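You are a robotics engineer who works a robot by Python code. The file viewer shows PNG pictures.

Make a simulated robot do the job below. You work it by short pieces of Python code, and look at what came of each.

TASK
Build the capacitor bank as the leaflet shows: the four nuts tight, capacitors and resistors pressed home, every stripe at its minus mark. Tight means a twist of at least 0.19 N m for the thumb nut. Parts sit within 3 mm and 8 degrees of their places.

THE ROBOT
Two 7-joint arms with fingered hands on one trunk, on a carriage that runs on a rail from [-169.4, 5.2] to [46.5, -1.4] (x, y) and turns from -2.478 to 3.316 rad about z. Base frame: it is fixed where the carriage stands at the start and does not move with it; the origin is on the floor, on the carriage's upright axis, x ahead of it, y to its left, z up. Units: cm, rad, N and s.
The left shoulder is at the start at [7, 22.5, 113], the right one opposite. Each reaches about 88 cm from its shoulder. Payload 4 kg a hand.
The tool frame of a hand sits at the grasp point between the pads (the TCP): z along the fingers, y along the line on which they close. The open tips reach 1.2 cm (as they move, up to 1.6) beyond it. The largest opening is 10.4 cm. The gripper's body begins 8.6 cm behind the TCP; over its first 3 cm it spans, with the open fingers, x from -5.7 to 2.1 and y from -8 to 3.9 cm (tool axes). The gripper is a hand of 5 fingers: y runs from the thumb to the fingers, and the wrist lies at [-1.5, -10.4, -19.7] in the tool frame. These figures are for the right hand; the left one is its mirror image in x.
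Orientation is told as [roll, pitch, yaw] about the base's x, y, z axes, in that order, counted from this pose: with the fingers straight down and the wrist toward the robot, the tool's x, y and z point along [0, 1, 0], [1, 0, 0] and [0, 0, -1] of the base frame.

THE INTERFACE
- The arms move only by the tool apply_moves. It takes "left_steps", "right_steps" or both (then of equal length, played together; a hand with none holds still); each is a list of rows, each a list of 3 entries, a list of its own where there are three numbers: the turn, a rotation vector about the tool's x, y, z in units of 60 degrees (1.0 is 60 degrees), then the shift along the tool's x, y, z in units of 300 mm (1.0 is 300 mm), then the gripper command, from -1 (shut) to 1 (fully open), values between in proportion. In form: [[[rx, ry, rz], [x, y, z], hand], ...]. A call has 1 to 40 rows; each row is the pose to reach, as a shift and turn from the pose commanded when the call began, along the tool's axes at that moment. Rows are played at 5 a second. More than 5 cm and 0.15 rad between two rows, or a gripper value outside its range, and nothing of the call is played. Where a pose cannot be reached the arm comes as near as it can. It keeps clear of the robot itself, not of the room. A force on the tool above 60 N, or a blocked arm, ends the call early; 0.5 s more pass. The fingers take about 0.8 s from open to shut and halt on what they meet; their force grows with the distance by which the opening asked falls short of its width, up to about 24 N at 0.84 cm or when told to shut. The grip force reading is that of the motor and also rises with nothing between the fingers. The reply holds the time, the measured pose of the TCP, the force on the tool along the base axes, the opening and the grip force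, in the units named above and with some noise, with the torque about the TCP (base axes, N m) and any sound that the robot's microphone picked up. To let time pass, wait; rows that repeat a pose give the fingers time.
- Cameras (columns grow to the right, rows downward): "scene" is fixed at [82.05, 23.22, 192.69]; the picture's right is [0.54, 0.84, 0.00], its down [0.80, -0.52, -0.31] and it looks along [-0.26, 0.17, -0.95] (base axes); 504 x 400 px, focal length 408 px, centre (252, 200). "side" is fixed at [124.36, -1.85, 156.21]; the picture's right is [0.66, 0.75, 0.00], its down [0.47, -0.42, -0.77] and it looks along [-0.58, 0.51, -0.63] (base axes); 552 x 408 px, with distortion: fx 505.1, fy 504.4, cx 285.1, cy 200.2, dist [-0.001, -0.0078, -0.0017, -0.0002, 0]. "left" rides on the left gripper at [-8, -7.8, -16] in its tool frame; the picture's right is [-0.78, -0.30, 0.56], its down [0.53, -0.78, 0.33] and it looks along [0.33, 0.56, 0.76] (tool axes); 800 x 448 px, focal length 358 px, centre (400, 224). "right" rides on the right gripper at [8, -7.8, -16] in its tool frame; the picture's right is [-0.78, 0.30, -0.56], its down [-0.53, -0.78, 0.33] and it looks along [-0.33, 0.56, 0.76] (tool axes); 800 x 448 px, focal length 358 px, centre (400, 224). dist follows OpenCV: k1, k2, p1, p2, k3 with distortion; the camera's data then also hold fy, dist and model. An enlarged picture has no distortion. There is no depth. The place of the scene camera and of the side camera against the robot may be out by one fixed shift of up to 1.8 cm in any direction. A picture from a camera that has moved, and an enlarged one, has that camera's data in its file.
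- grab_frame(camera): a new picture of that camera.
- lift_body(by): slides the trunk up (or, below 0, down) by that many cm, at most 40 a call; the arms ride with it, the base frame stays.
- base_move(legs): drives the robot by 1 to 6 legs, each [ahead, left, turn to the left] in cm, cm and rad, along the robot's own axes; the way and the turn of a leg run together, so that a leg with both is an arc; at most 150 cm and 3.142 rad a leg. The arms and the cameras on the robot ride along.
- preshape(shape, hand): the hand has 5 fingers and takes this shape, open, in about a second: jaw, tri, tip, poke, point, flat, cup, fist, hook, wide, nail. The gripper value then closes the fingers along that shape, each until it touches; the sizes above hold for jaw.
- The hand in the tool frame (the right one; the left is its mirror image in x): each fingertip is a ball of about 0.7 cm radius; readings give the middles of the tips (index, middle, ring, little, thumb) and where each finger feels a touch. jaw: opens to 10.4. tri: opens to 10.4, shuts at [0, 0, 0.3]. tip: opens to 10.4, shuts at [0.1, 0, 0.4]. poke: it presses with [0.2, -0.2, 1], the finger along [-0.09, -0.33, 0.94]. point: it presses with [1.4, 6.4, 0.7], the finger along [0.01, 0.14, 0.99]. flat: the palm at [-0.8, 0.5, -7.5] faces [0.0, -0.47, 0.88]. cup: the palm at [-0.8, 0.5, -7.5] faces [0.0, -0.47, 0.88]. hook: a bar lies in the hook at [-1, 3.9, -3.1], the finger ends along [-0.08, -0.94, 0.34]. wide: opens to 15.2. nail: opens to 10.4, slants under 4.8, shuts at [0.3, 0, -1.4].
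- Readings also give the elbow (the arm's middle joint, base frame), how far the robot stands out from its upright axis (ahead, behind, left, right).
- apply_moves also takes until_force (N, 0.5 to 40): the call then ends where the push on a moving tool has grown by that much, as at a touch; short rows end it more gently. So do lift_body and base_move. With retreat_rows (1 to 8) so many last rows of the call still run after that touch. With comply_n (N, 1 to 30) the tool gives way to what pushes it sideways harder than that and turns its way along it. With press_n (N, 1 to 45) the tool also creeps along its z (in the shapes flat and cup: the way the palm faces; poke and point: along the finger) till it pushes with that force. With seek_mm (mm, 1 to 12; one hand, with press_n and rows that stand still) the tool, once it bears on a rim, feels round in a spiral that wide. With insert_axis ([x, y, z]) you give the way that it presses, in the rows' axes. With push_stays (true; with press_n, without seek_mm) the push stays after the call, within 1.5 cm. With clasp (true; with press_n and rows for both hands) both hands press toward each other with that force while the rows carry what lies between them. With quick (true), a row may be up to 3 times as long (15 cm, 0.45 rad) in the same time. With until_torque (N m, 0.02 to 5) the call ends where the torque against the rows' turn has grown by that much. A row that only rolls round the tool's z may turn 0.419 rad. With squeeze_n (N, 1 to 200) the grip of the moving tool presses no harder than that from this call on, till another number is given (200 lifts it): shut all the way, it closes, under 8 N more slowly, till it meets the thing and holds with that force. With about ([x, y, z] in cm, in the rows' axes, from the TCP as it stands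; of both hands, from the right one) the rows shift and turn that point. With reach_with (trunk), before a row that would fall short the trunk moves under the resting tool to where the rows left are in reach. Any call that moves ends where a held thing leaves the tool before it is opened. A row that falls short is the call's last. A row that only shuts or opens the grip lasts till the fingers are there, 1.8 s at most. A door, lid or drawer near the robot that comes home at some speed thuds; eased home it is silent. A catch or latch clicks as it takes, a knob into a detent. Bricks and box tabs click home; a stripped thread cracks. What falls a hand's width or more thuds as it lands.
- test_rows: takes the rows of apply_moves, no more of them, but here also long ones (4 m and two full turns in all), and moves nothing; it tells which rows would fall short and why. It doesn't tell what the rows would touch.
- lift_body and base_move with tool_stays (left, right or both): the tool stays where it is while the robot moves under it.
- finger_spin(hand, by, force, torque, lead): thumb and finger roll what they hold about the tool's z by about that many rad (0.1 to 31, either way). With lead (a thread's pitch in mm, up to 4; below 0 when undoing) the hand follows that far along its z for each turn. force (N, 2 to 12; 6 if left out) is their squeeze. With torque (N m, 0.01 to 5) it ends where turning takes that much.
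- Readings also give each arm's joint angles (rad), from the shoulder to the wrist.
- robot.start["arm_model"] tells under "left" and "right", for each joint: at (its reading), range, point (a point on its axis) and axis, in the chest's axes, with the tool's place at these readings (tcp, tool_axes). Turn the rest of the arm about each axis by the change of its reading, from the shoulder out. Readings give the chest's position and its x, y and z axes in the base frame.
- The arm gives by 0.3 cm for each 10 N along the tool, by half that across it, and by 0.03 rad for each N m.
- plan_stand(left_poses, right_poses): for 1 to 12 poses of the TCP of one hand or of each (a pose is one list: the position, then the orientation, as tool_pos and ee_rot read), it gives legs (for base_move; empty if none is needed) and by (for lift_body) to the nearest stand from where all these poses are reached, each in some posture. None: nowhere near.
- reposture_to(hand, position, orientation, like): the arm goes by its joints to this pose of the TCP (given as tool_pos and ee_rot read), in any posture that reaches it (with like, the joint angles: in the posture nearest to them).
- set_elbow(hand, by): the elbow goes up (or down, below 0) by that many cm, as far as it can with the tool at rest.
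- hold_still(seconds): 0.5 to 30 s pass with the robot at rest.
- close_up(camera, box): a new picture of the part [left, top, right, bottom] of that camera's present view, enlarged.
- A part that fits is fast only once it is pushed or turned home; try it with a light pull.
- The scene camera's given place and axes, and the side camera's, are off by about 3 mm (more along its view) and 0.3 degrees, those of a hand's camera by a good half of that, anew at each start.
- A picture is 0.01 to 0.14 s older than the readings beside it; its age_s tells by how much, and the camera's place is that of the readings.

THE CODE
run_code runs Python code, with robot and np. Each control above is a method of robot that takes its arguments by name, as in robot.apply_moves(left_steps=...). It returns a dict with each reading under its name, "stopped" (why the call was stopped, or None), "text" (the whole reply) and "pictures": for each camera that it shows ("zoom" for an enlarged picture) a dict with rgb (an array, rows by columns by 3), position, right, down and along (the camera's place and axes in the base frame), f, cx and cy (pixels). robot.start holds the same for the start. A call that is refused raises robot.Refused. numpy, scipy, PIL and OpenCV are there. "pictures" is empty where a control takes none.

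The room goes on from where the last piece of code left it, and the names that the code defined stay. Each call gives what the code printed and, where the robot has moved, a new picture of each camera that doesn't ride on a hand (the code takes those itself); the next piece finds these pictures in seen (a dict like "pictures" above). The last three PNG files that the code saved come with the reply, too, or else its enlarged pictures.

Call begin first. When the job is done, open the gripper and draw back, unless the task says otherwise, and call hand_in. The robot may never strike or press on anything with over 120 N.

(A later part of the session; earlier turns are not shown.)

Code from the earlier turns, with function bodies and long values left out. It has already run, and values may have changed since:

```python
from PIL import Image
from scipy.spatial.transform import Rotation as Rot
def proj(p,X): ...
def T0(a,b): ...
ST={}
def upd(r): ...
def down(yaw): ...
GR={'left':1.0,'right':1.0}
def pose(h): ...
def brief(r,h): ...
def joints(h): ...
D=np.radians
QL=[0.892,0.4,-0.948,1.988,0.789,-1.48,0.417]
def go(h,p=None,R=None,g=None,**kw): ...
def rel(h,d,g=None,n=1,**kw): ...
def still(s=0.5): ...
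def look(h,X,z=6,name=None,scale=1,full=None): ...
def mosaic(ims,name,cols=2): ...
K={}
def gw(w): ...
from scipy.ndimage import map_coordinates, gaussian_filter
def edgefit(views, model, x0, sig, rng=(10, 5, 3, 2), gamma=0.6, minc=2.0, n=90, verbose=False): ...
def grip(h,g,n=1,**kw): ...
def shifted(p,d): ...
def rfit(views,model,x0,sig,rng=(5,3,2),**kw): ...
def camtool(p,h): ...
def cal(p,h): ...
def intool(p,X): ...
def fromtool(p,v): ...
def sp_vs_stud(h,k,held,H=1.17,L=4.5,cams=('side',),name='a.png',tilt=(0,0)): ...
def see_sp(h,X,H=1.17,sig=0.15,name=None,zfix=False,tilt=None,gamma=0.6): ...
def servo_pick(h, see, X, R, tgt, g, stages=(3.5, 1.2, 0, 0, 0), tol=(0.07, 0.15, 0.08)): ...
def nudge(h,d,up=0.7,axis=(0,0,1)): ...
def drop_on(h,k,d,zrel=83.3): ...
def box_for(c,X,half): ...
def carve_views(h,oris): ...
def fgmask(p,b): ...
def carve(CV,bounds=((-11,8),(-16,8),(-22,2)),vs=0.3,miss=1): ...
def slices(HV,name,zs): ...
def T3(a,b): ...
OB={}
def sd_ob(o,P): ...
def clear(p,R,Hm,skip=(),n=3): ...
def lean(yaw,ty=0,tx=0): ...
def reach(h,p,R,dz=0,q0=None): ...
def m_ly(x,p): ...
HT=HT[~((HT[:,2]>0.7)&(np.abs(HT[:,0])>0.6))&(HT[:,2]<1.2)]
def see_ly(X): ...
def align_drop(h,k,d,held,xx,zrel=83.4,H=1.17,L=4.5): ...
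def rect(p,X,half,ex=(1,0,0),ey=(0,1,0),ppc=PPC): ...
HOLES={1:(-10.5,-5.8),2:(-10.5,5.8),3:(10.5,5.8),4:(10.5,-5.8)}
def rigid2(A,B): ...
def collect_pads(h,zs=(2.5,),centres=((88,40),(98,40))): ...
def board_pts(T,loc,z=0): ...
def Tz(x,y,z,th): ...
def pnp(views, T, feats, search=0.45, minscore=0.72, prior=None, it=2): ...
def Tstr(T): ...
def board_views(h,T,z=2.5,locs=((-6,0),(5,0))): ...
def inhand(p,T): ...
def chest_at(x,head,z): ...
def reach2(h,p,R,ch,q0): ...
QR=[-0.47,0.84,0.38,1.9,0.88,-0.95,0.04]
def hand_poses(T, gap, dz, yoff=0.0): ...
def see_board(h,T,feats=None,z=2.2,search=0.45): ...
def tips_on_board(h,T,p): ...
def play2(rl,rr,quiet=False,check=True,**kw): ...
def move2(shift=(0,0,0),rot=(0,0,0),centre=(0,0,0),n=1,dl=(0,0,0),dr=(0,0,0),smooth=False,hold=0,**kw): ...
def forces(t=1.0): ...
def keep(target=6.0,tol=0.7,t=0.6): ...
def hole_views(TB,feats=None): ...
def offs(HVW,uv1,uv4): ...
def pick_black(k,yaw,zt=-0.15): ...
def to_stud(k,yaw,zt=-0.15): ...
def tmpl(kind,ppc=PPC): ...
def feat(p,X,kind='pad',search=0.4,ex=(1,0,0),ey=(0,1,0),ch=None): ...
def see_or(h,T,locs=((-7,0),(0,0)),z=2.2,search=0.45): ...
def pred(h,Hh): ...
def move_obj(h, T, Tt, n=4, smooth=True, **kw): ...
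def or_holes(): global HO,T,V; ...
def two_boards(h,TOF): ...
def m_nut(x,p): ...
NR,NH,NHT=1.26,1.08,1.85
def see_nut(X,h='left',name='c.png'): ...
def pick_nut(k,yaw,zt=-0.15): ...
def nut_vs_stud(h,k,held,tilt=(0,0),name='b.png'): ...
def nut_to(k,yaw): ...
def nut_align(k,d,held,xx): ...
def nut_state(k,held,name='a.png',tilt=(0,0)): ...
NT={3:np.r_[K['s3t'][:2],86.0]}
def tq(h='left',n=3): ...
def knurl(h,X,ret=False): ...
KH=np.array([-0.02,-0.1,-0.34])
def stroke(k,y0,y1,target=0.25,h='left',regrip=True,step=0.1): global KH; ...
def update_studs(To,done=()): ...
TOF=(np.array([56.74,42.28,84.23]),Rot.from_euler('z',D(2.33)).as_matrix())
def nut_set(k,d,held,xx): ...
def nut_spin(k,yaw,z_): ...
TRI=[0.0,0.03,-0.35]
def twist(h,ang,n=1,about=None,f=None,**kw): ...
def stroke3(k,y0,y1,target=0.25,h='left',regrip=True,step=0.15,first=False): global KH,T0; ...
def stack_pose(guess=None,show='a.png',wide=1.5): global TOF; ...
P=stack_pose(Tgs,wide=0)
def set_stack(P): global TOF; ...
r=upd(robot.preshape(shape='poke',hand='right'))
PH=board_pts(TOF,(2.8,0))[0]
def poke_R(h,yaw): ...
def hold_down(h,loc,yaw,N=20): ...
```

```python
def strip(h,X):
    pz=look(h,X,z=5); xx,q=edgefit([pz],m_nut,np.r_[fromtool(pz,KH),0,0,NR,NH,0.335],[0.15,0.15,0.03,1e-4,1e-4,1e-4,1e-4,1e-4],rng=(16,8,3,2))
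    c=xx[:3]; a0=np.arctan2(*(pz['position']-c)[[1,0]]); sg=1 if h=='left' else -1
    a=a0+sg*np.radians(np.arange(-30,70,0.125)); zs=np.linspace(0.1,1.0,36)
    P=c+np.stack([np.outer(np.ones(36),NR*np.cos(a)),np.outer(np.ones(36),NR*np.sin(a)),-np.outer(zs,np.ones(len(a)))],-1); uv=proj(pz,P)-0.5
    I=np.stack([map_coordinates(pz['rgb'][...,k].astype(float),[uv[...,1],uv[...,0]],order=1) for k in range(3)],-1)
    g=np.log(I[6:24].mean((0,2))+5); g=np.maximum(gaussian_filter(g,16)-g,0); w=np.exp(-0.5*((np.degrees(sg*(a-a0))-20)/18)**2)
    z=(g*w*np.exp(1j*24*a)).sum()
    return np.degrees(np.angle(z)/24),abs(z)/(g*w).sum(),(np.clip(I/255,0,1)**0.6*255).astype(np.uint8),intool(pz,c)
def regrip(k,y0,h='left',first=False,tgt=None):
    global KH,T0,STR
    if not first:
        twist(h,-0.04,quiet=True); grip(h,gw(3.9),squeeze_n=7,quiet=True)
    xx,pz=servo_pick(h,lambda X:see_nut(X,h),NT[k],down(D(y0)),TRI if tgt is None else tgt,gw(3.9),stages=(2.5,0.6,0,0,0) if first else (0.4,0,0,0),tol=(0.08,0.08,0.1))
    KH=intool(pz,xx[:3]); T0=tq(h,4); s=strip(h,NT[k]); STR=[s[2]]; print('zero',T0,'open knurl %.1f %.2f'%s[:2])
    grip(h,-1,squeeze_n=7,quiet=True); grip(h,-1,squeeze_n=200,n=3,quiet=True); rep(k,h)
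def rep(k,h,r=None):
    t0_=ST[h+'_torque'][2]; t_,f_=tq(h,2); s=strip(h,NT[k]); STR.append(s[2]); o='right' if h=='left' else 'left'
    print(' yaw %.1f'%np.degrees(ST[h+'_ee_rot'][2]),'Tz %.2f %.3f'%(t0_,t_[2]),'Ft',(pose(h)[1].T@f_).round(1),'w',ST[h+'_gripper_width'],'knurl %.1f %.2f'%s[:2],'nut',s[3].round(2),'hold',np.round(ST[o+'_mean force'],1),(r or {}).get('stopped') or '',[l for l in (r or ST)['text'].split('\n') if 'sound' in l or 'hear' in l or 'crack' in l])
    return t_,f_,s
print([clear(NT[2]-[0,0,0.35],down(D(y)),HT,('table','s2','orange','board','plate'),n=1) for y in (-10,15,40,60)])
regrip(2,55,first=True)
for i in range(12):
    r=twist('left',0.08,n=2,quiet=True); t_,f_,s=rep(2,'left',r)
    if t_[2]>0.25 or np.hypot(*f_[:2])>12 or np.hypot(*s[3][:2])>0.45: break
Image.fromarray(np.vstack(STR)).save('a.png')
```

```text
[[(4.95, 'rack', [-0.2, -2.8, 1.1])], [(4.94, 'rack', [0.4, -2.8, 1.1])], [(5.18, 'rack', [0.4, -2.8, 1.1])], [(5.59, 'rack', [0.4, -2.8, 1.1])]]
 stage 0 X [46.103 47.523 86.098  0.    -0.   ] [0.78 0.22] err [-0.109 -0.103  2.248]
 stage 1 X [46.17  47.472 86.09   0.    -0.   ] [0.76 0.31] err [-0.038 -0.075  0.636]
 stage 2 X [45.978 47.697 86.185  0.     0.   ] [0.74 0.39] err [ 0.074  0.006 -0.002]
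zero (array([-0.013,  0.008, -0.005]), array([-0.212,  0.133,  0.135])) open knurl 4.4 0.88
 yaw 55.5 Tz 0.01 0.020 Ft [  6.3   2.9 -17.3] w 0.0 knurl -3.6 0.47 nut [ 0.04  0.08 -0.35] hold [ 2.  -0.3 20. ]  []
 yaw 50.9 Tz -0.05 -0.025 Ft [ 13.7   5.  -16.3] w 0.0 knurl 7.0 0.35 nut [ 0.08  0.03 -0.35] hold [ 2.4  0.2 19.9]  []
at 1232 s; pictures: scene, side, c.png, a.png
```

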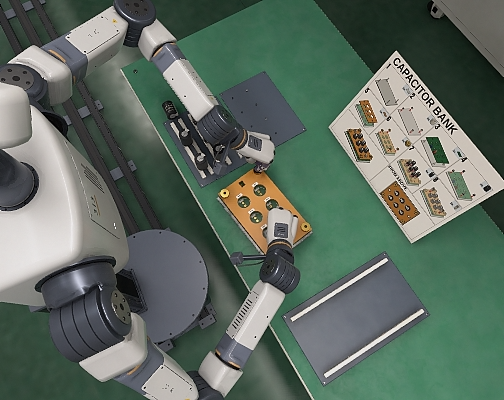

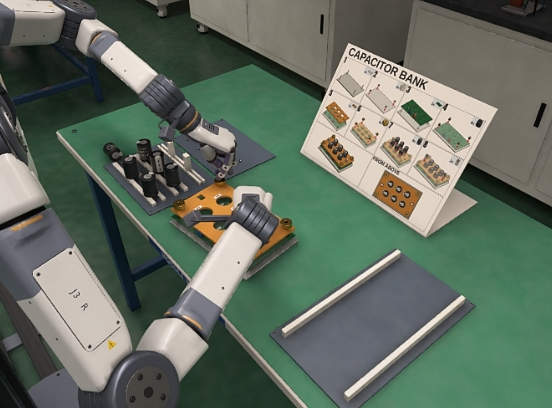

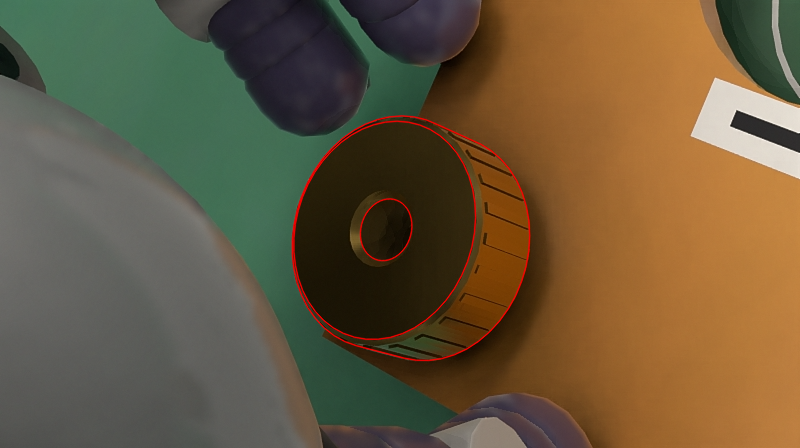

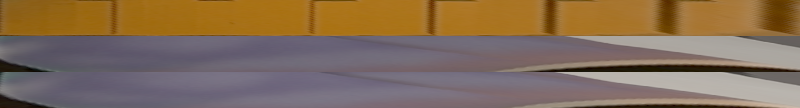

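```python
print(ST['left_fingertips'],[l for l in ST['text'].split('\n') if 'touch' in l],ST['left_tool_pos'],ST['left_finger_force'])
a=look('left',NT[2],z=2.5); b=look('side',NT[2]+[0,0,1],z=6)
grip('left',gw(4.0),squeeze_n=7); rel('left',[0,0,2],n=2); c=look('left',NT[2],z=2.5)
mosaic([a['rgb'],b['rgb'],c['rgb']],'a.png',2)
```

```text
[[-0.6, -0.66, -0.13], [1.0, -0.8, -0.44], [2.58, -0.52, -6.57], [3.76, -0.45, -7.01], [0.15, 2.1, -0.99]] ['left_touch: [[-0.91, -0.83, 0.6], -, -, -, -]', 'right_touch: [[0.14, 0.37, 0.96], -, -, -, -]'] [45.76, 48.23, 86.65] 24.1
t=1234.0 left p=[45.77, 48.27, 86.88] rpy=[0.006, -0.012, 0.889] F=[-0.3, -1.4, -0.3] T=[-0.01, -0.03, 0.01] w=3.90 ff=0.1 | right_touch: [[0.06, 0.29, 1.11], -, -, -, -] / left joints allow a turn about the tool's z of: [0.524, -2.269]
t=1235.0 left p=[46.1, 47.8, 87.6] rpy=[-0.004, -0.002, 0.881] F=[0.3, -0.8, -0.5] T=[0.02, 0.01, -0.01] w=3.90 ff=0.0 | right_touch: [[0.09, 0.29, 1.04], -, -, -, -] / left joints allow a turn about the tool's z of: [0.698, -2.094]
at 1235 s; pictures: scene, side, a.png
```

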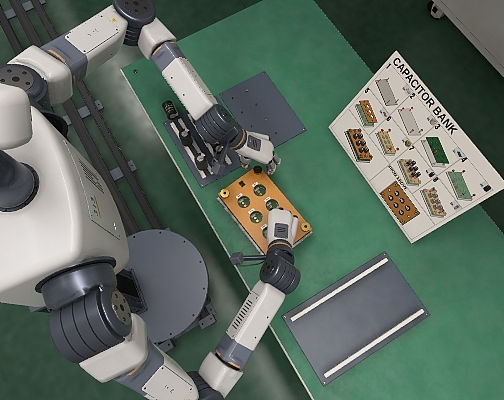

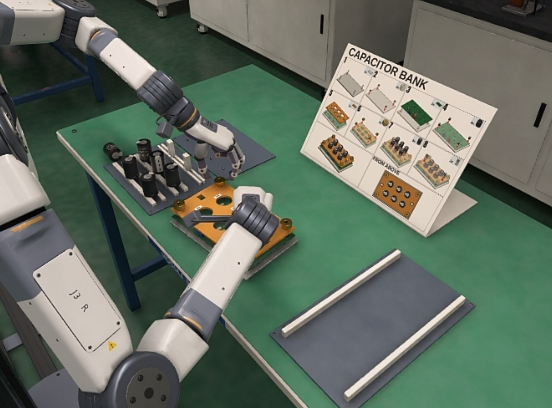

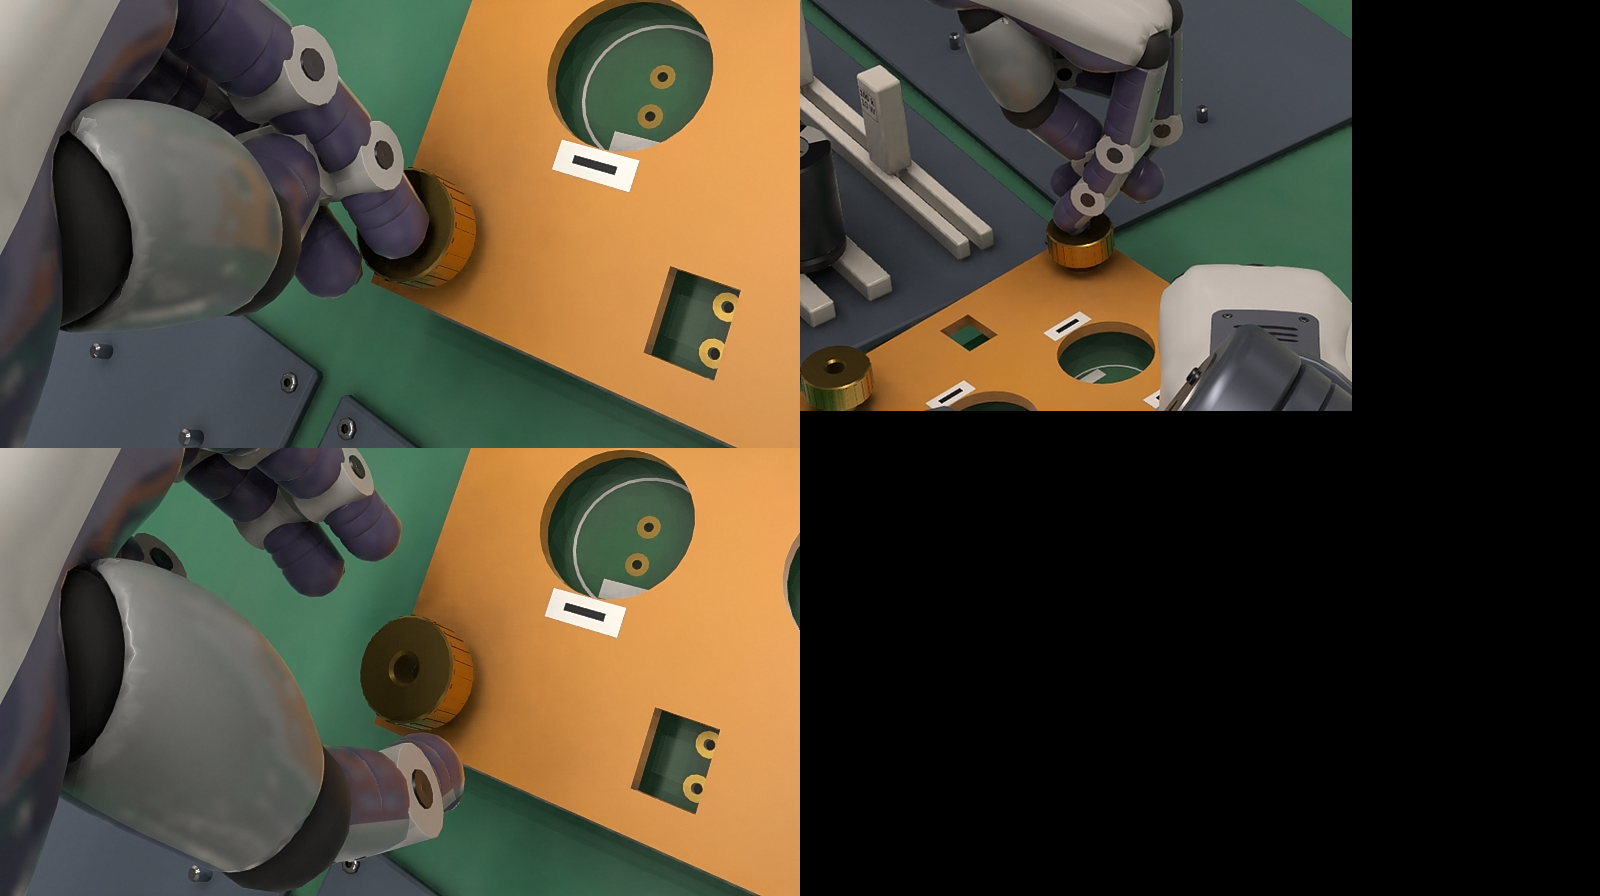

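```python
def touch(h): return [l[len(h)+8:] for l in ST['text'].split('\n') if l.startswith(h+'_touch')]
def regrip(k,y0,h='left',first=False,tgt=(0.0,0.03,-0.55),levels=(6,12,18,200)):
    global KH,T0,STR
    if not first:
        twist(h,-0.04,quiet=True); grip(h,gw(3.9),squeeze_n=6,quiet=True)
    xx,pz=servo_pick(h,lambda X:see_nut(X,h),NT[k],down(D(y0)),tgt,gw(3.9),stages=(2.0,0.6,0,0,0) if first else (0.4,0,0,0),tol=(0.07,0.08,0.08))
    KH=intool(pz,xx[:3]); T0=tq(h,4); s=strip(h,NT[k]); STR=[s[2]]; print('zero',T0,'open knurl %.1f %.2f'%s[:2],'z',ST[h+'_tool_pos'][2])
    for N in levels:
        grip(h,-1,squeeze_n=N,n=(1 if N==levels[0] else 3),quiet=True); t_,f_,s=rep(k,h); print('    ',N,ST[h+'_finger_force'],touch(h),[ST[h+'_fingertips'][i] for i in(0,1,4)])
        if abs(f_[2])>6 or ST[h+'_gripper_width']<1.1: grip(h,gw(3.9),squeeze_n=6); return False
    return True
ok=regrip(2,55,first=True); print(ok)
z=look('left',NT[2],z=3,name='b.png'); Image.fromarray(np.vstack(STR)).save('a.png')
```

```text
stage 0 X [46.007 47.599 86.167  0.    -0.   ] [0.76 0.3 ] err [ 0.115 -0.054  2.013]
 stage 1 X [46.161 47.363 86.07  -0.    -0.   ] [0.8  0.27] err [0.055 0.085 0.607]
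 stage 2 X [46.02  47.463 86.073 -0.     0.   ] [0.78 0.29] err [-0.024 -0.026  0.111]
 stage 3 X [46.05  47.426 86.034  0.    -0.   ] [0.81 0.3 ] err [ 0.024 -0.001 -0.014]
zero (array([ 0.002, -0.005, -0.022]), array([ 0.13 ,  0.098, -0.13 ])) open knurl 1.7 0.88 z 85.46
 yaw 55.1 Tz 0.09 -0.025 Ft [  3.6   7.  -23. ] w 0.33 knurl 4.0 0.50 nut [ 0.02  0.01 -0.56] hold [ 2.4 -0.4 20.2]  []
     6 5.9 [] [[-0.79, -0.19, 0.25], [0.87, -0.1, 0.24], [0.0, -1.42, 0.2]]
t=1247.1 left p=[46.23, 47.88, 87.07] rpy=[0.005, -0.024, 0.961] F=[0.6, 1.1, 0.1] T=[0.01, -0.01, 0.01] w=3.81 ff=0.0 | left joints allow a turn about the tool's z of: [0.698, -2.094]
False
at 1247 s; pictures: scene, side, c.png, b.png, a.png
```

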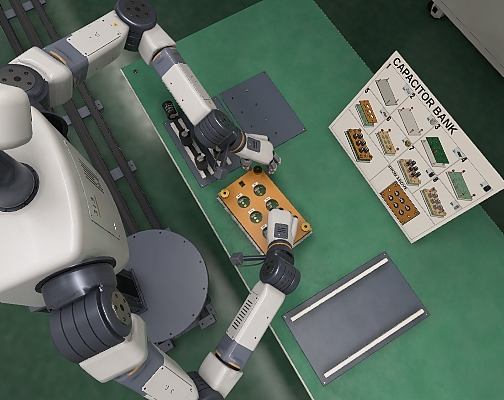

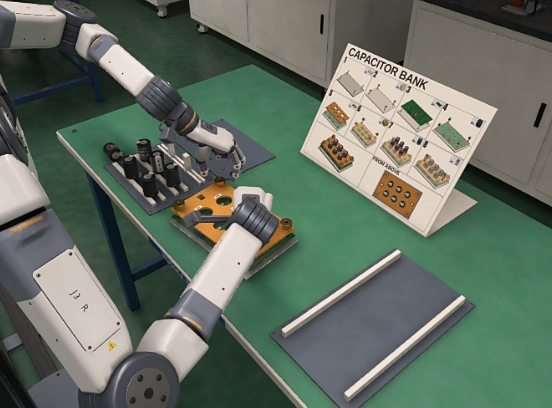

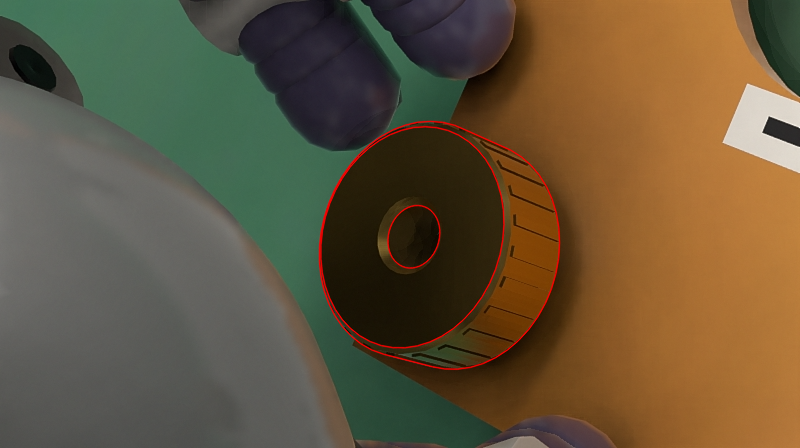

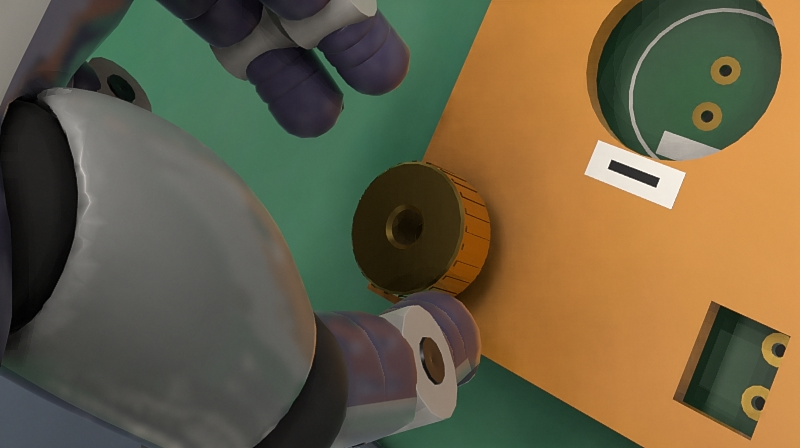

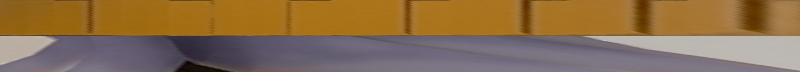

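```python
rel('left',[0,0,3],n=2,quiet=True); still(); print(ST['left_tool_pos'],ST['chest position'])
r=grip('left',gw(2.0),squeeze_n=6,quiet=True); print(r['text'])
r=still(); print(r['left_tool_pos'],r['left_mean force'],r['right_mean force'])
r=grip('left',-1,squeeze_n=6,quiet=True); print(r['left_tool_pos'],r['left_contact_force'],r['time'])
r=still(); print(r['left_tool_pos'],r['left_mean force'],r['right_mean force'])
r=grip('left',gw(3.9),squeeze_n=6,quiet=True); print(r['left_tool_pos'],r['left_contact_force'])
```

```text
[45.94, 47.45, 88.39] [43.91, -1.65, 125.07]
time: 1249.7
left_tool_pos: [45.93, 47.44, 88.38]
left_ee_rot: [0.006, 0.003, 0.96]
left_contact_force: [-0.4, -0.9, 0.8]
left_mean force: [-0.09, -0.02, -0.02]
left_torque: [-0.01, -0.02, 0.03]
left_gripper_width: 2.03
left_finger_force: 0.0
left_shape: tri
left_fingertips: [[-0.74, 1.84, 0.44], [0.91, 1.64, 0.36], [2.56, -0.71, -5.51], [3.59, -0.8, -6.19], [-0.03, -1.78, 0.31]]
left_joint angles: [1.171, 0.646, -1.656, 2.0, 0.56, -1.077, 1.121]
left_elbow: [7.41, 37.05, 114.07]
right_tool_pos: [60.42, 43.14, 85.15]
right_ee_rot: [0.091, -0.353, 2.423]
right_contact_force: [4.0, -3.5, 27.7]
right_mean force: [2.16, -0.44, 20.4]
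right_still pressing with: 20
right_torque: [0.29, 0.59, -0.05]
right_gripper_width: 0.01
right_finger_force: 0.1
right_shape: poke
right_fingertips: [[0.17, -0.03, 0.29], [-0.94, -0.33, -4.72], [-2.47, -0.71, -5.49], [-3.71, -0.81, -6.21], [0.71, -0.35, -4.08]]
right_joint angles: [0.14, 0.642, -0.476, 1.894, 1.22, -0.834, -0.604]
right_elbow: [87.51, 5.53, 97.93]
left joints allow a turn about the tool's z of: [0.698, -2.094]
trunk travel left (down, up): [-74.5, 19.5]
robot x, y, heading: [43.96, -1.2, 1.432]
stands out: [54.3, 37.7, 235.5, 50.1]
chest position: [43.91, -1.64, 125.07]
chest axes: [[0.1373, 0.9905, 0.0019], [-0.9905, 0.1373, -0.0001], [-0.0004, -0.0019, 1.0]]
[45.93, 47.44, 88.38] [0.34, -0.17, 0.34] [2.23, -0.29, 19.9]
[45.93, 47.45, 88.38] [0.8, 1.1, -0.2] 1251.5
[45.93, 47.44, 88.38] [0.24, 0.04, -0.13] [2.07, -0.52, 20.84]
[45.93, 47.44, 88.38] [-0.4, -0.1, 0.5]
at 1253 s; pictures: scene, side
```

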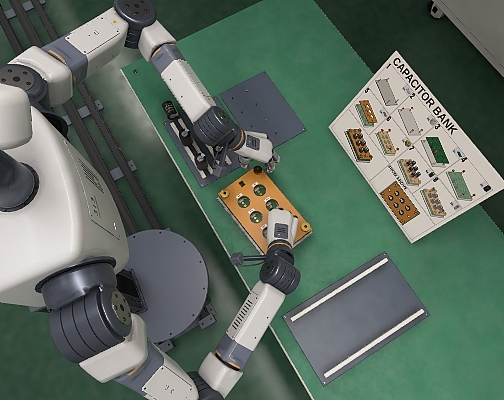

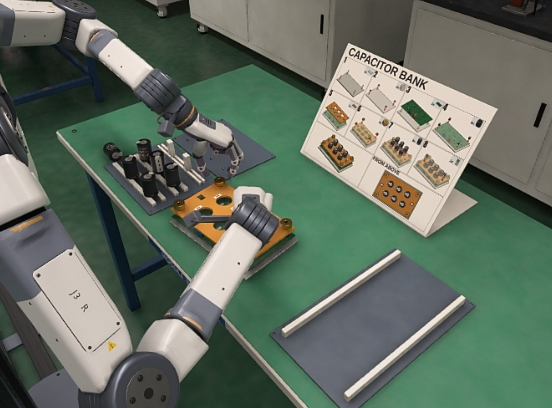

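```python
for i in range(4):
    r=still(); print(r['right_contact_force'],r['right_mean force'],r['right_tool_pos'],r['left_tool_pos'],r['chest position'])
r=rel('right',[0,0,0.15],n=2); r=still(1); print(r['right_mean force'],r['right_tool_pos'],[l for l in r['text'].split('\n') if 'press' in l])
for i in range(4):
    r=still(); print(r['right_contact_force'],r['right_mean force'],r['right_tool_pos'],r['left_tool_pos'],r['chest position'])
```

```text
[0.7, 0.3, 16.3] [1.57, -0.69, 20.55] [60.42, 43.14, 85.15] [45.93, 47.44, 88.38] [43.91, -1.64, 125.07]
[4.9, -3.5, 26.7] [2.13, -0.27, 20.65] [60.42, 43.14, 85.15] [45.93, 47.44, 88.38] [43.91, -1.64, 125.07]
[0.2, 0.9, 17.9] [2.1, -0.39, 20.29] [60.42, 43.14, 85.15] [45.93, 47.44, 88.38] [43.91, -1.64, 125.07]
[4.9, -2.6, 27.2] [2.13, -0.21, 20.59] [60.42, 43.14, 85.15] [45.93, 47.45, 88.38] [43.91, -1.64, 125.07]
t=1255.8 right p=[60.46, 43.12, 85.15] rpy=[0.093, -0.352, 2.423] F=[0.0, 1.1, 15.6] T=[-0.1, -0.15, 0.11] w=0.01 ff=0.0 | right_touch: [[0.14, 0.31, 0.98], -, -, -, -] / right joints allow a turn about the tool's z of: [1.571, -3.142]
[1.91, -0.06, 17.84] [60.46, 43.17, 85.17] []
[4.3, -1.5, 23.5] [1.89, -0.6, 17.73] [60.45, 43.17, 85.17] [45.94, 47.47, 88.37] [43.92, -1.61, 125.07]
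[0.6, 0.3, 14.2] [2.37, -0.05, 17.1] [60.46, 43.17, 85.17] [45.94, 47.47, 88.36] [43.92, -1.61, 125.07]
[4.0, -2.0, 23.3] [2.73, -0.44, 17.84] [60.46, 43.17, 85.17] [45.94, 47.47, 88.36] [43.92, -1.61, 125.07]
[0.9, -0.4, 15.4] [2.08, -0.35, 17.31] [60.46, 43.17, 85.17] [45.94, 47.47, 88.36] [43.92, -1.61, 125.07]
at 1259 s; pictures: scene, side
```

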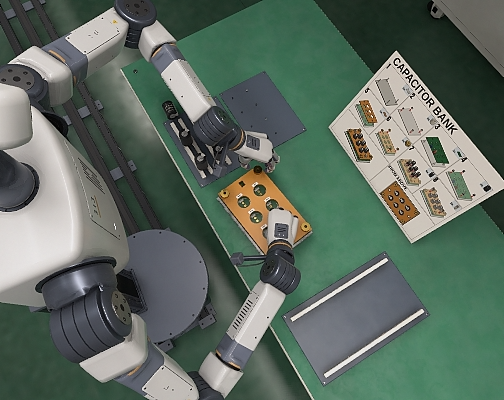

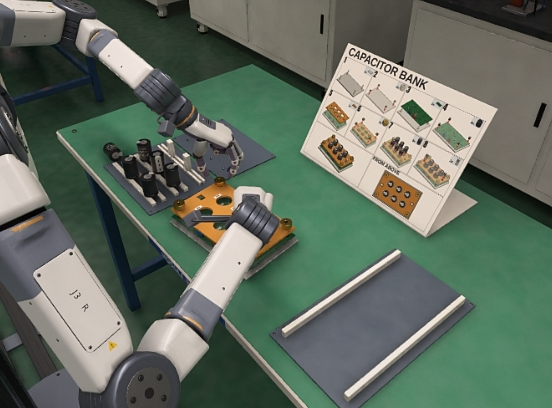

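```python
def jit(h,n=6):
    L=np.array([np.r_[(r:=still())[h+'_contact_force'],r[h+'_torque']] for i in range(n)]); print(' mean',ST[h+'_mean force'],'sd',L.std(0).round(2),'Tz',L[:,5],touch(h),ST[h+'_fingertips'][0])
    return L
for i in range(3):
    rel('right',[0,0,0.2],n=2,quiet=True); jit('right')
```

```text
mean [0.77, -0.03, 13.58] sd [0.9  1.14 3.61 0.13 0.23 0.05] Tz [-0.06  0.03 -0.04  0.07 -0.06  0.02] ['[[0.14, 0.31, 0.96], -, -, -, -]'] [0.17, -0.03, 0.29]
 mean [0.92, 0.13, 12.27] sd [0.96 0.95 3.2  0.1  0.2  0.04] Tz [ 0.01 -0.04  0.02 -0.04  0.01 -0.08] [] [0.17, -0.03, 0.29]
 mean [0.52, 0.06, 8.52] sd [0.7  0.73 2.46 0.09 0.15 0.04] Tz [-0.05 -0.02 -0.05  0.01 -0.04  0.05] ['[[0.08, 0.31, 1.0], -, -, -, -]'] [0.17, -0.03, 0.29]
at 1270 s; pictures: scene, side
```

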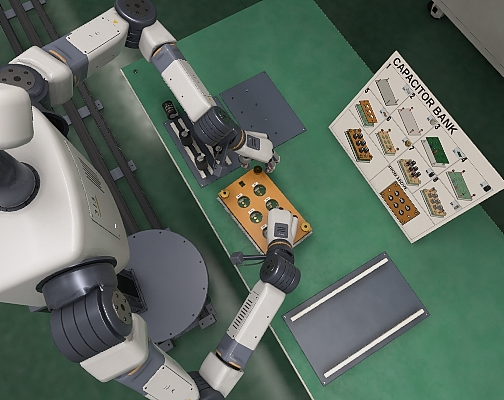

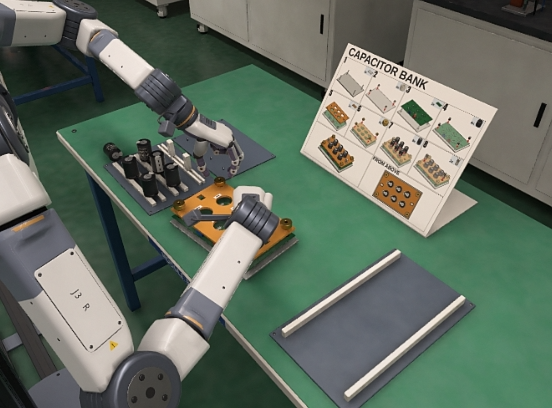

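```python
rel('right',[0,0,3],n=3,quiet=True); jit('right',3)
def regrip(k,y0,h='left',first=False,tgt=(0.0,0.03,-0.45),levels=(6,12,18,200)):
    global KH,T0,STR
    if not first:
        twist(h,-0.04,quiet=True); grip(h,gw(3.9),squeeze_n=6,quiet=True)
    xx,pz=servo_pick(h,lambda X:see_nut(X,h),NT[k],down(D(y0)),tgt,gw(3.9),stages=(2.0,0.6,0,0,0) if first else (0.4,0,0,0),tol=(0.07,0.08,0.08))
    KH=intool(pz,xx[:3]); s=strip(h,NT[k]); STR=[s[2]]; print('open knurl %.1f %.2f'%s[:2],'z',ST[h+'_tool_pos'][2])
    for N in levels:
        r=grip(h,-1,squeeze_n=N,n=(1 if N==levels[0] else 3))
        if abs(r[h+'_contact_force'][2])>8 or ST[h+'_gripper_width']<1.1: grip(h,gw(3.9),squeeze_n=6); return False
        L=jit(h,4); t_,f_,s=rep(k,h); print('    ',N,ST[h+'_finger_force'],[ST[h+'_fingertips'][i] for i in(0,1,4)])
        if abs(f_[2])>6 or ST[h+'_gripper_width']<1.1: grip(h,gw(3.9),squeeze_n=6); return False
    return True
ok=regrip(2,55,first=True); print(ok)
z=look('left',NT[2],z=3,name='b.png'); Image.fromarray(np.vstack(STR)).save('a.png')
```

```text
mean [0.5, 0.05, 0.18] sd [0.24 0.5  0.57 0.02 0.   0.01] Tz [ 0.    0.01 -0.01] [] [0.17, -0.03, 0.29]
 stage 0 X [46.15  47.424 86.15   0.    -0.   ] [0.74 0.37] err [0.199 0.019 2.069]
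 stage 1 X [46.005 47.46  86.116  0.    -0.   ] [0.74 0.32] err [-0.075 -0.002  0.588]
 stage 2 X [46.014 47.498 86.045  0.     0.   ] [0.74 0.32] err [-0.019 -0.041 -0.048]
open knurl -6.6 0.84 z 85.5
t=1277.6 left p=[46.07, 47.6, 85.68] rpy=[-0.004, -0.007, 0.961] F=[1.3, 0.3, -0.3] T=[0.01, -0.06, -0.01] w=1.82 ff=4.4 | left_touch: [[-0.48, 0.97, 0.41], [0.63, 1.08, 0.48], -, -, [0.1, -1.22, 0.28]] / left joints allow a turn about the tool's z of: [0.698, -2.094]
 mean [2.32, 0.66, 0.56] sd [0.57 0.4  0.79 0.01 0.01 0.01] Tz [ 0.02 -0.01 -0.01  0.  ] ['[[-0.48, 0.99, 0.5], [0.75, 1.16, 0.36], -, -, [0.13, -1.22, 0.33]]'] [-0.86, 1.39, 0.44]
 yaw 55.1 Tz 0.00 -0.010 Ft [-1.2  1.1 -0. ] w 1.75 knurl -6.3 0.79 nut [ 0.02 -0.05 -0.5 ] hold [ 0.2 -0.1  0.3]  []
     6 6.4 [[-0.86, 1.39, 0.44], [0.9, 1.58, 0.33], [-0.16, -1.78, 0.28]]
t=1281.3 left p=[45.91, 47.48, 85.64] rpy=[-0.001, -0.005, 0.962] F=[1.6, -0.5, 0.0] T=[0.02, -0.05, 0.01] w=1.71 ff=11.9 | left_touch: [[-0.63, 0.92, 0.3], [0.84, 1.15, 0.27], -, -, [0.05, -1.24, 0.33]] / left joints allow a turn about the tool's z of: [0.698, -2.094]
 mean [1.95, -1.27, -0.08] sd [0.65 0.41 0.34 0.02 0.01 0.02] Tz [ 0.   -0.02 -0.02  0.02] ['[[-0.51, 0.89, 0.49], [0.77, 1.08, 0.33], -, -, [0.13, -1.19, 0.27]]'] [-0.99, 1.39, 0.38]
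 yaw 55.1 Tz 0.02 0.015 Ft [-2.1  0.1 -0.2] w 1.6 knurl -6.2 0.72 nut [ 0.05 -0.01 -0.5 ] hold [-0.1  0.2  0.2]  []
     12 12.4 [[-0.99, 1.39, 0.38], [0.9, 1.58, 0.33], [-0.15, -1.76, 0.27]]
t=1285.0 left p=[45.93, 47.47, 85.66] rpy=[-0.004, -0.007, 0.959] F=[2.6, -1.3, 0.0] T=[-0.02, -0.01, 0.03] w=1.48 ff=18.0 | left_touch: [[-0.7, 0.89, 0.35], [0.88, 1.18, 0.31], -, -, [0.06, -1.24, 0.24]] / left joints allow a turn about the tool's z of: [0.698, -2.094]
 mean [2.4, -1.23, 0.08] sd [0.46 0.32 0.39 0.01 0.02 0.01] Tz [0.01 0.03 0.03 0.03] ['[[-0.66, 0.94, 0.5], [0.76, 1.19, 0.24], -, -, [0.0, -1.16, 0.32]]'] [-1.05, 1.23, 0.53]
 yaw 55.1 Tz 0.03 0.030 Ft [-2.5  0.1 -0.1] w 1.41 knurl -6.6 0.75 nut [ 0.06 -0.01 -0.5 ] hold [0.  0.3 0.3]  []
     18 18.2 [[-1.05, 1.23, 0.53], [0.9, 1.58, 0.33], [-0.15, -1.6, 0.23]]
t=1288.8 left p=[46.15, 47.51, 85.6] rpy=[-0.004, -0.007, 0.957] F=[4.9, -2.2, -0.3] T=[-0.02, -0.03, -0.06] w=1.38 ff=24.1 | left_touch: [[-0.55, 0.74, 0.34], [0.83, 1.21, 0.32], -, -, [0.14, -1.11, 0.29]] / left joints allow a turn about the tool's z of: [0.698, -2.094]
 mean [4.81, -2.11, -0.02] sd [0.23 0.42 0.44 0.01 0.02 0.01] Tz [-0.03 -0.03 -0.02 -0.04] ['[[-0.51, 0.92, 0.44], [0.93, 1.16, 0.3], -, -, [0.19, -1.09, 0.33]]'] [-0.67, 1.21, 0.41]
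 yaw 54.9 Tz -0.04 0.035 Ft [-5.5  0.8  0.1] w 1.36 knurl -6.8 0.84 nut [ 0.23 -0.01 -0.51] hold [-0.1  0.3 -0.2]  []
     200 24.3 [[-0.77, 1.06, 0.42], [1.02, 1.68, 0.37], [0.02, -1.68, 0.29]]
True
at 1292 s; pictures: scene, side, c.png, b.png, a.png
```

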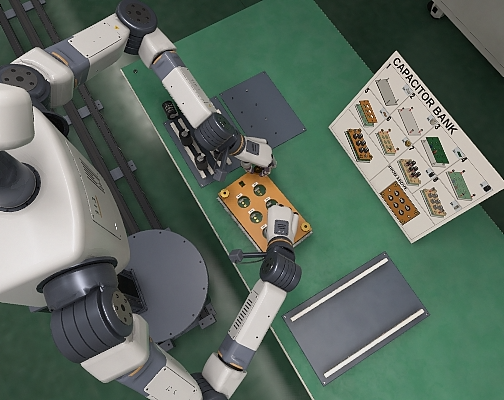

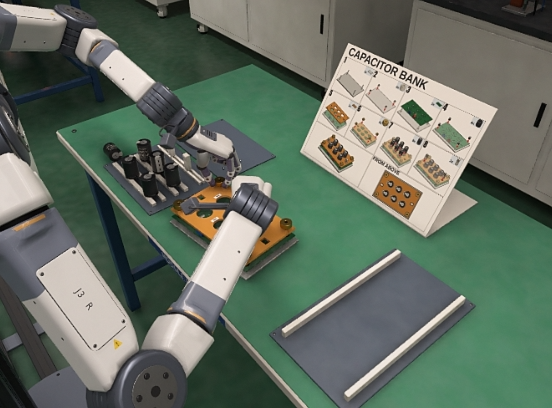

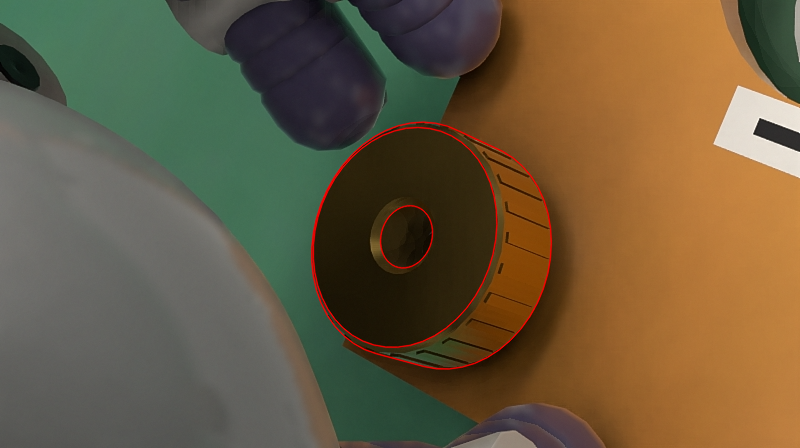

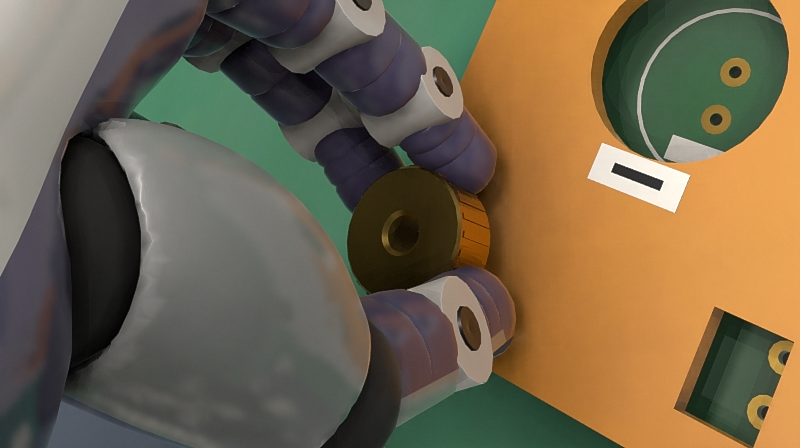

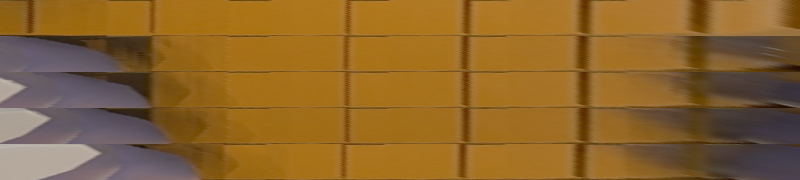

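```python
def rep(k,h,r=None,n=3):
    L=[ST[h+'_torque'][2]];F=[]
    for i in range(n):
        still(); L.append(ST[h+'_torque'][2]); F.append(ST[h+'_mean force'])
    f_=np.mean(F,0); s=strip(h,NT[k]); STR.append(s[2])
    print(' yaw %.1f'%np.degrees(ST[h+'_ee_rot'][2]),'Tz',L,'%.3f'%np.mean(L),'Ft',(pose(h)[1].T@f_).round(1),'w',ST[h+'_gripper_width'],'knurl %.1f %.2f'%s[:2],'nut',s[3].round(2),'tips',[ST[h+'_fingertips'][i][:2] for i in(0,1,4)],(r or {}).get('stopped') or '',[l for l in (r or ST)['text'].split('\n') if 'sound' in l or 'hear' in l or 'crack' in l] or '')
    return np.mean(L),f_,s
def regrip(k,y0,h='left',first=False,tgt=(-0.15,0.0,-0.45),levels=(6,16)):
    global KH,T0,STR
    if not first:
        grip(h,gw(3.9),squeeze_n=6,quiet=True)
    xx,pz=servo_pick(h,lambda X:see_nut(X,h),NT[k],down(D(y0)),tgt,gw(3.9),stages=(2.0,0.6,0,0,0) if first else (0.4,0,0,0),tol=(0.06,0.08,0.08))
    KH=intool(pz,xx[:3]); s=strip(h,NT[k]); STR=[s[2]]; print('open knurl %.1f %.2f'%s[:2],'z',ST[h+'_tool_pos'][2])
    for N in levels:
        r=grip(h,-1,squeeze_n=N,n=(1 if N==levels[0] else 3),quiet=True)
        if abs(r[h+'_contact_force'][2])>8 or ST[h+'_gripper_width']<1.0: grip(h,gw(3.9),squeeze_n=6); return False
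    t_,f_,s=rep(k,h); return True
def turn(k,h,y1,target=0.24,step=0.08,fmax=5):
    while ST[h+'_ee_rot'][2]>D(y1):
        r=twist(h,step,n=2,quiet=True); t_,f_,s=rep(k,h,r)
        if t_>target: return True
        if np.hypot(*f_[:2])>fmax or abs(f_[2])>6 or np.hypot(*(s[3]-KH)[:2])>0.3: return None
    return False
ok=regrip(2,55); print(ok)
if ok: print(turn(2,'left',5))
Image.fromarray(np.vstack(STR)).save('a.png')
```

```text
stage 0 X [46.09 47.64 86.2   0.   -0.  ] [0.75 0.29] err [-0.193 -0.111  0.59 ]
 stage 1 X [46.059 47.58  86.169  0.     0.   ] [0.74 0.29] err [-0.028  0.031  0.049]
open knurl -6.6 0.85 z 85.56
 yaw 54.9 Tz [0.02, 0.0, -0.01, 0.02] 0.007 Ft [ 0.8  0.7 -0.3] w 1.79 knurl -6.6 0.84 nut [-0.22  0.   -0.41] tips [[-0.95, 1.54], [0.89, 1.49], [0.04, -1.74]]  
True
 yaw 50.9 Tz [-0.07, -0.05, -0.04, -0.04] -0.050 Ft [ 2.5  0.4 -1.1] w 1.85 knurl -6.7 0.84 nut [-0.17  0.02 -0.42] tips [[-0.9, 1.53], [1.02, 1.49], [-0.11, -1.75]]  
 yaw 46.0 Tz [0.03, 0.04, 0.03, 0.04] 0.035 Ft [ 2.6 -0.1 -2.7] w 1.84 knurl -6.5 0.85 nut [-0.16  0.01 -0.43] tips [[-0.84, 1.49], [0.89, 1.43], [0.0, -1.7]]  
 yaw 41.4 Tz [0.08, 0.13, 0.11, 0.09] 0.103 Ft [ 2.6 -0.6 -0.8] w 1.86 knurl 6.7 0.86 nut [-0.16  0.01 -0.42] tips [[-0.84, 1.49], [0.89, 1.43], [-0.09, -1.7]]  
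 yaw 37.1 Tz [0.15, 0.14, 0.14, 0.12] 0.138 Ft [ 2.3 -1.1 -0.3] w 1.79 knurl 6.0 0.88 nut [-0.2   0.03 -0.42] tips [[-0.97, 1.58], [0.89, 1.43], [-0.03, -1.57]]  
 yaw 32.4 Tz [0.13, 0.15, 0.16, 0.18] 0.155 Ft [ 3.  -1.4 -0.6] w 1.79 knurl 3.4 0.88 nut [-0.21  0.03 -0.42] tips [[-0.97, 1.58], [0.89, 1.43], [0.04, -1.6]]  
 yaw 27.8 Tz [0.15, 0.15, 0.18, 0.16] 0.160 Ft [ 2.5 -1.6 -0.6] w 1.79 knurl 0.0 0.88 nut [-0.22  0.02 -0.42] tips [[-0.97, 1.58], [0.89, 1.43], [-0.13, -1.63]]  
 yaw 23.3 Tz [0.15, 0.18, 0.17, 0.18] 0.170 Ft [ 2.1 -1.8 -0.6] w 1.83 knurl -3.7 0.88 nut [-0.2   0.02 -0.43] tips [[-0.97, 1.58], [1.03, 1.4], [-0.07, -1.71]]  
 yaw 18.7 Tz [0.17, 0.16, 0.18, 0.15] 0.165 Ft [ 1.  -2.5 -0.4] w 1.91 knurl -7.5 0.88 nut [-0.19  0.   -0.42] tips [[-0.93, 1.58], [0.93, 1.31], [0.04, -1.7]]  
 yaw 14.3 Tz [0.17, 0.22, 0.19, 0.19] 0.193 Ft [ 1.6 -2.3 -0.6] w 1.75 knurl 1.4 0.86 nut [-0.19 -0.03 -0.42] tips [[-0.93, 1.58], [0.89, 1.4], [0.06, -1.76]]  
 yaw 9.2 Tz [0.18, 0.12, 0.0, 0.02] 0.080 Ft [ 3.2 -1.1 -0.2] w 1.74 knurl 0.7 0.89 nut [-0.35 -0.   -0.42] tips [[-0.93, 1.63], [0.86, 1.31], [0.28, -1.59]]  
 yaw 4.6 Tz [0.01, 0.0, 0.01, -0.02] 0.000 Ft [ 6.4 -2.8 -0.1] w 1.69 knurl 0.7 0.88 nut [-0.42 -0.   -0.42] tips [[-0.89, 1.62], [0.83, 1.16], [0.1, -1.62]]  
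None
at 1325 s; pictures: scene, side, c.png, a.png
```

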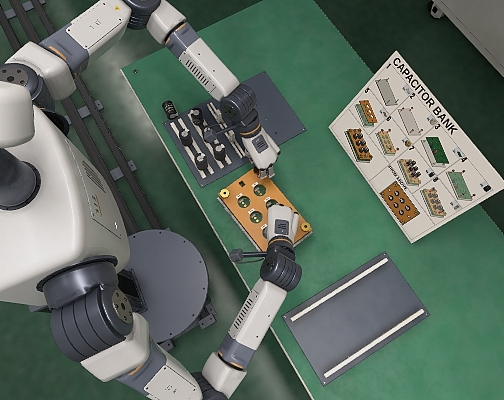

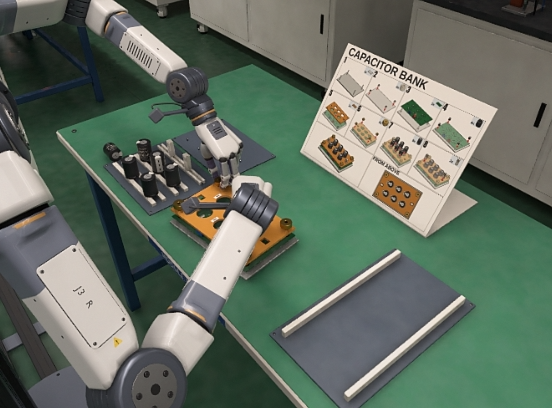

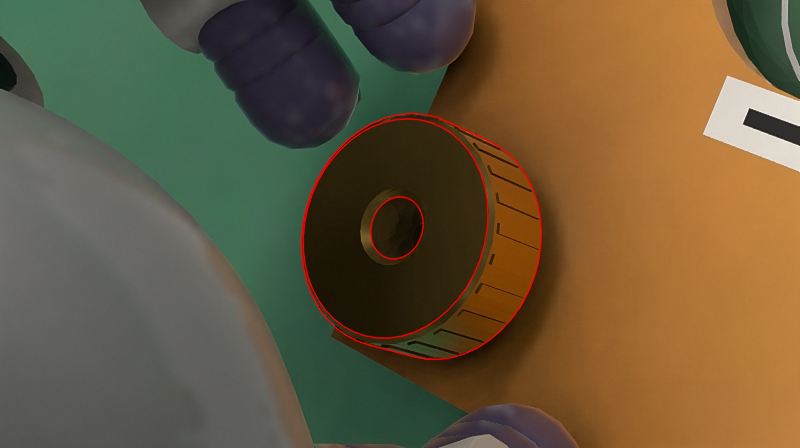

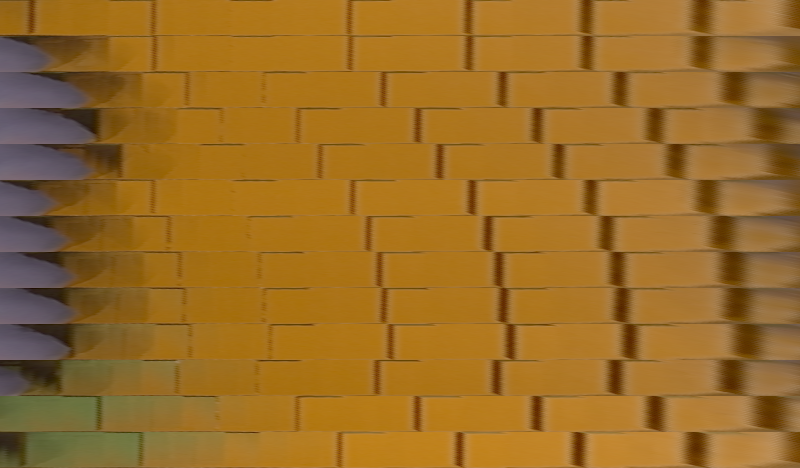

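```python
def turn(k,h,y1,target=0.24,step=0.14,fmax=5.5,n=1,maxrot=30):
    global ROT
    while ST[h+'_ee_rot'][2]>D(y1):
        k0=KN[k]; r=twist(h,step,n=n,quiet=True); t_,f_,s=rep(k,h,r,n=2)
        dk=-((s[0]-k0+12.5)%15-12.5); KN[k]=s[0]; ROT[k]+=dk; print('      nut turned %.1f total %.1f'%(dk,ROT[k]))
        if t_>target or ROT[k]>maxrot: return True
        if np.hypot(*f_[:2])>fmax or abs(f_[2])>6 or np.hypot(*(s[3]-KH)[:2])>0.25: return None
    return False
KN={}; ROT={1:0,2:0,3:0,4:0}
ok=regrip(2,55,tgt=(-0.1,0.0,-0.45),levels=(6,14,22)); KN[2]=strip('left',NT[2])[0]; print(ok)
if ok: print(turn(2,'left',5))
Image.fromarray(np.vstack(STR)).save('a.png')
```

```text
stage 0 X [46.162 47.521 86.077  0.    -0.   ] [0.77 0.3 ] err [0.468 0.157 0.398]
 stage 1 X [46.035 47.67  86.127  0.     0.   ] [0.75 0.3 ] err [-0.046  0.036  0.025]
open knurl 0.9 0.85 z 85.58
 yaw 54.8 Tz [-0.04, -0.1, -0.05, -0.05] -0.060 Ft [-1.6  2.9 -0. ] w 1.48 knurl 1.2 0.83 nut [-0.06 -0.05 -0.43] tips [[-0.74, 1.28], [0.97, 1.39], [0.11, -1.73]]  
True
 yaw 47.3 Tz [0.01, 0.05, 0.12] 0.060 Ft [ 0.5  2.1 -0.5] w 1.41 knurl 0.6 0.80 nut [-0.14 -0.13 -0.42] tips [[-0.89, 1.35], [0.88, 1.33], [-0.1, -1.74]]  
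      nut turned 0.6 total 0.6
 yaw 39.4 Tz [0.14, 0.12, 0.15] 0.137 Ft [ 0.1  0.9 -0.5] w 1.47 knurl -3.5 0.89 nut [-0.19 -0.12 -0.42] tips [[-1.02, 1.24], [0.88, 1.33], [-0.14, -1.72]]  
      nut turned 4.1 total 4.7
 yaw 31.4 Tz [0.17, 0.18, 0.21] 0.187 Ft [-0.2  0.3 -0.3] w 1.46 knurl 6.1 0.89 nut [-0.16 -0.15 -0.43] tips [[-0.88, 1.27], [0.95, 1.23], [-0.1, -1.65]]  
      nut turned 5.4 total 10.1
 yaw 23.4 Tz [0.23, 0.25, 0.2] 0.227 Ft [-1.   0.5 -0.3] w 1.39 knurl -1.9 0.82 nut [-0.14 -0.15 -0.43] tips [[-0.88, 1.27], [1.08, 1.3], [0.07, -1.88]]  
      nut turned 8.0 total 18.1
 yaw 14.8 Tz [0.0, 0.03, 0.08] 0.037 Ft [ 3.9 10.6 -0.4] w 0.08 knurl -0.9 0.46 nut [-0.04  0.07 -0.43] tips [[-1.35, 0.45], [1.01, 0.7], [0.92, 0.34]]  
      nut turned -1.0 total 17.1
None
at 1345 s; pictures: scene, side, c.png, a.png
```

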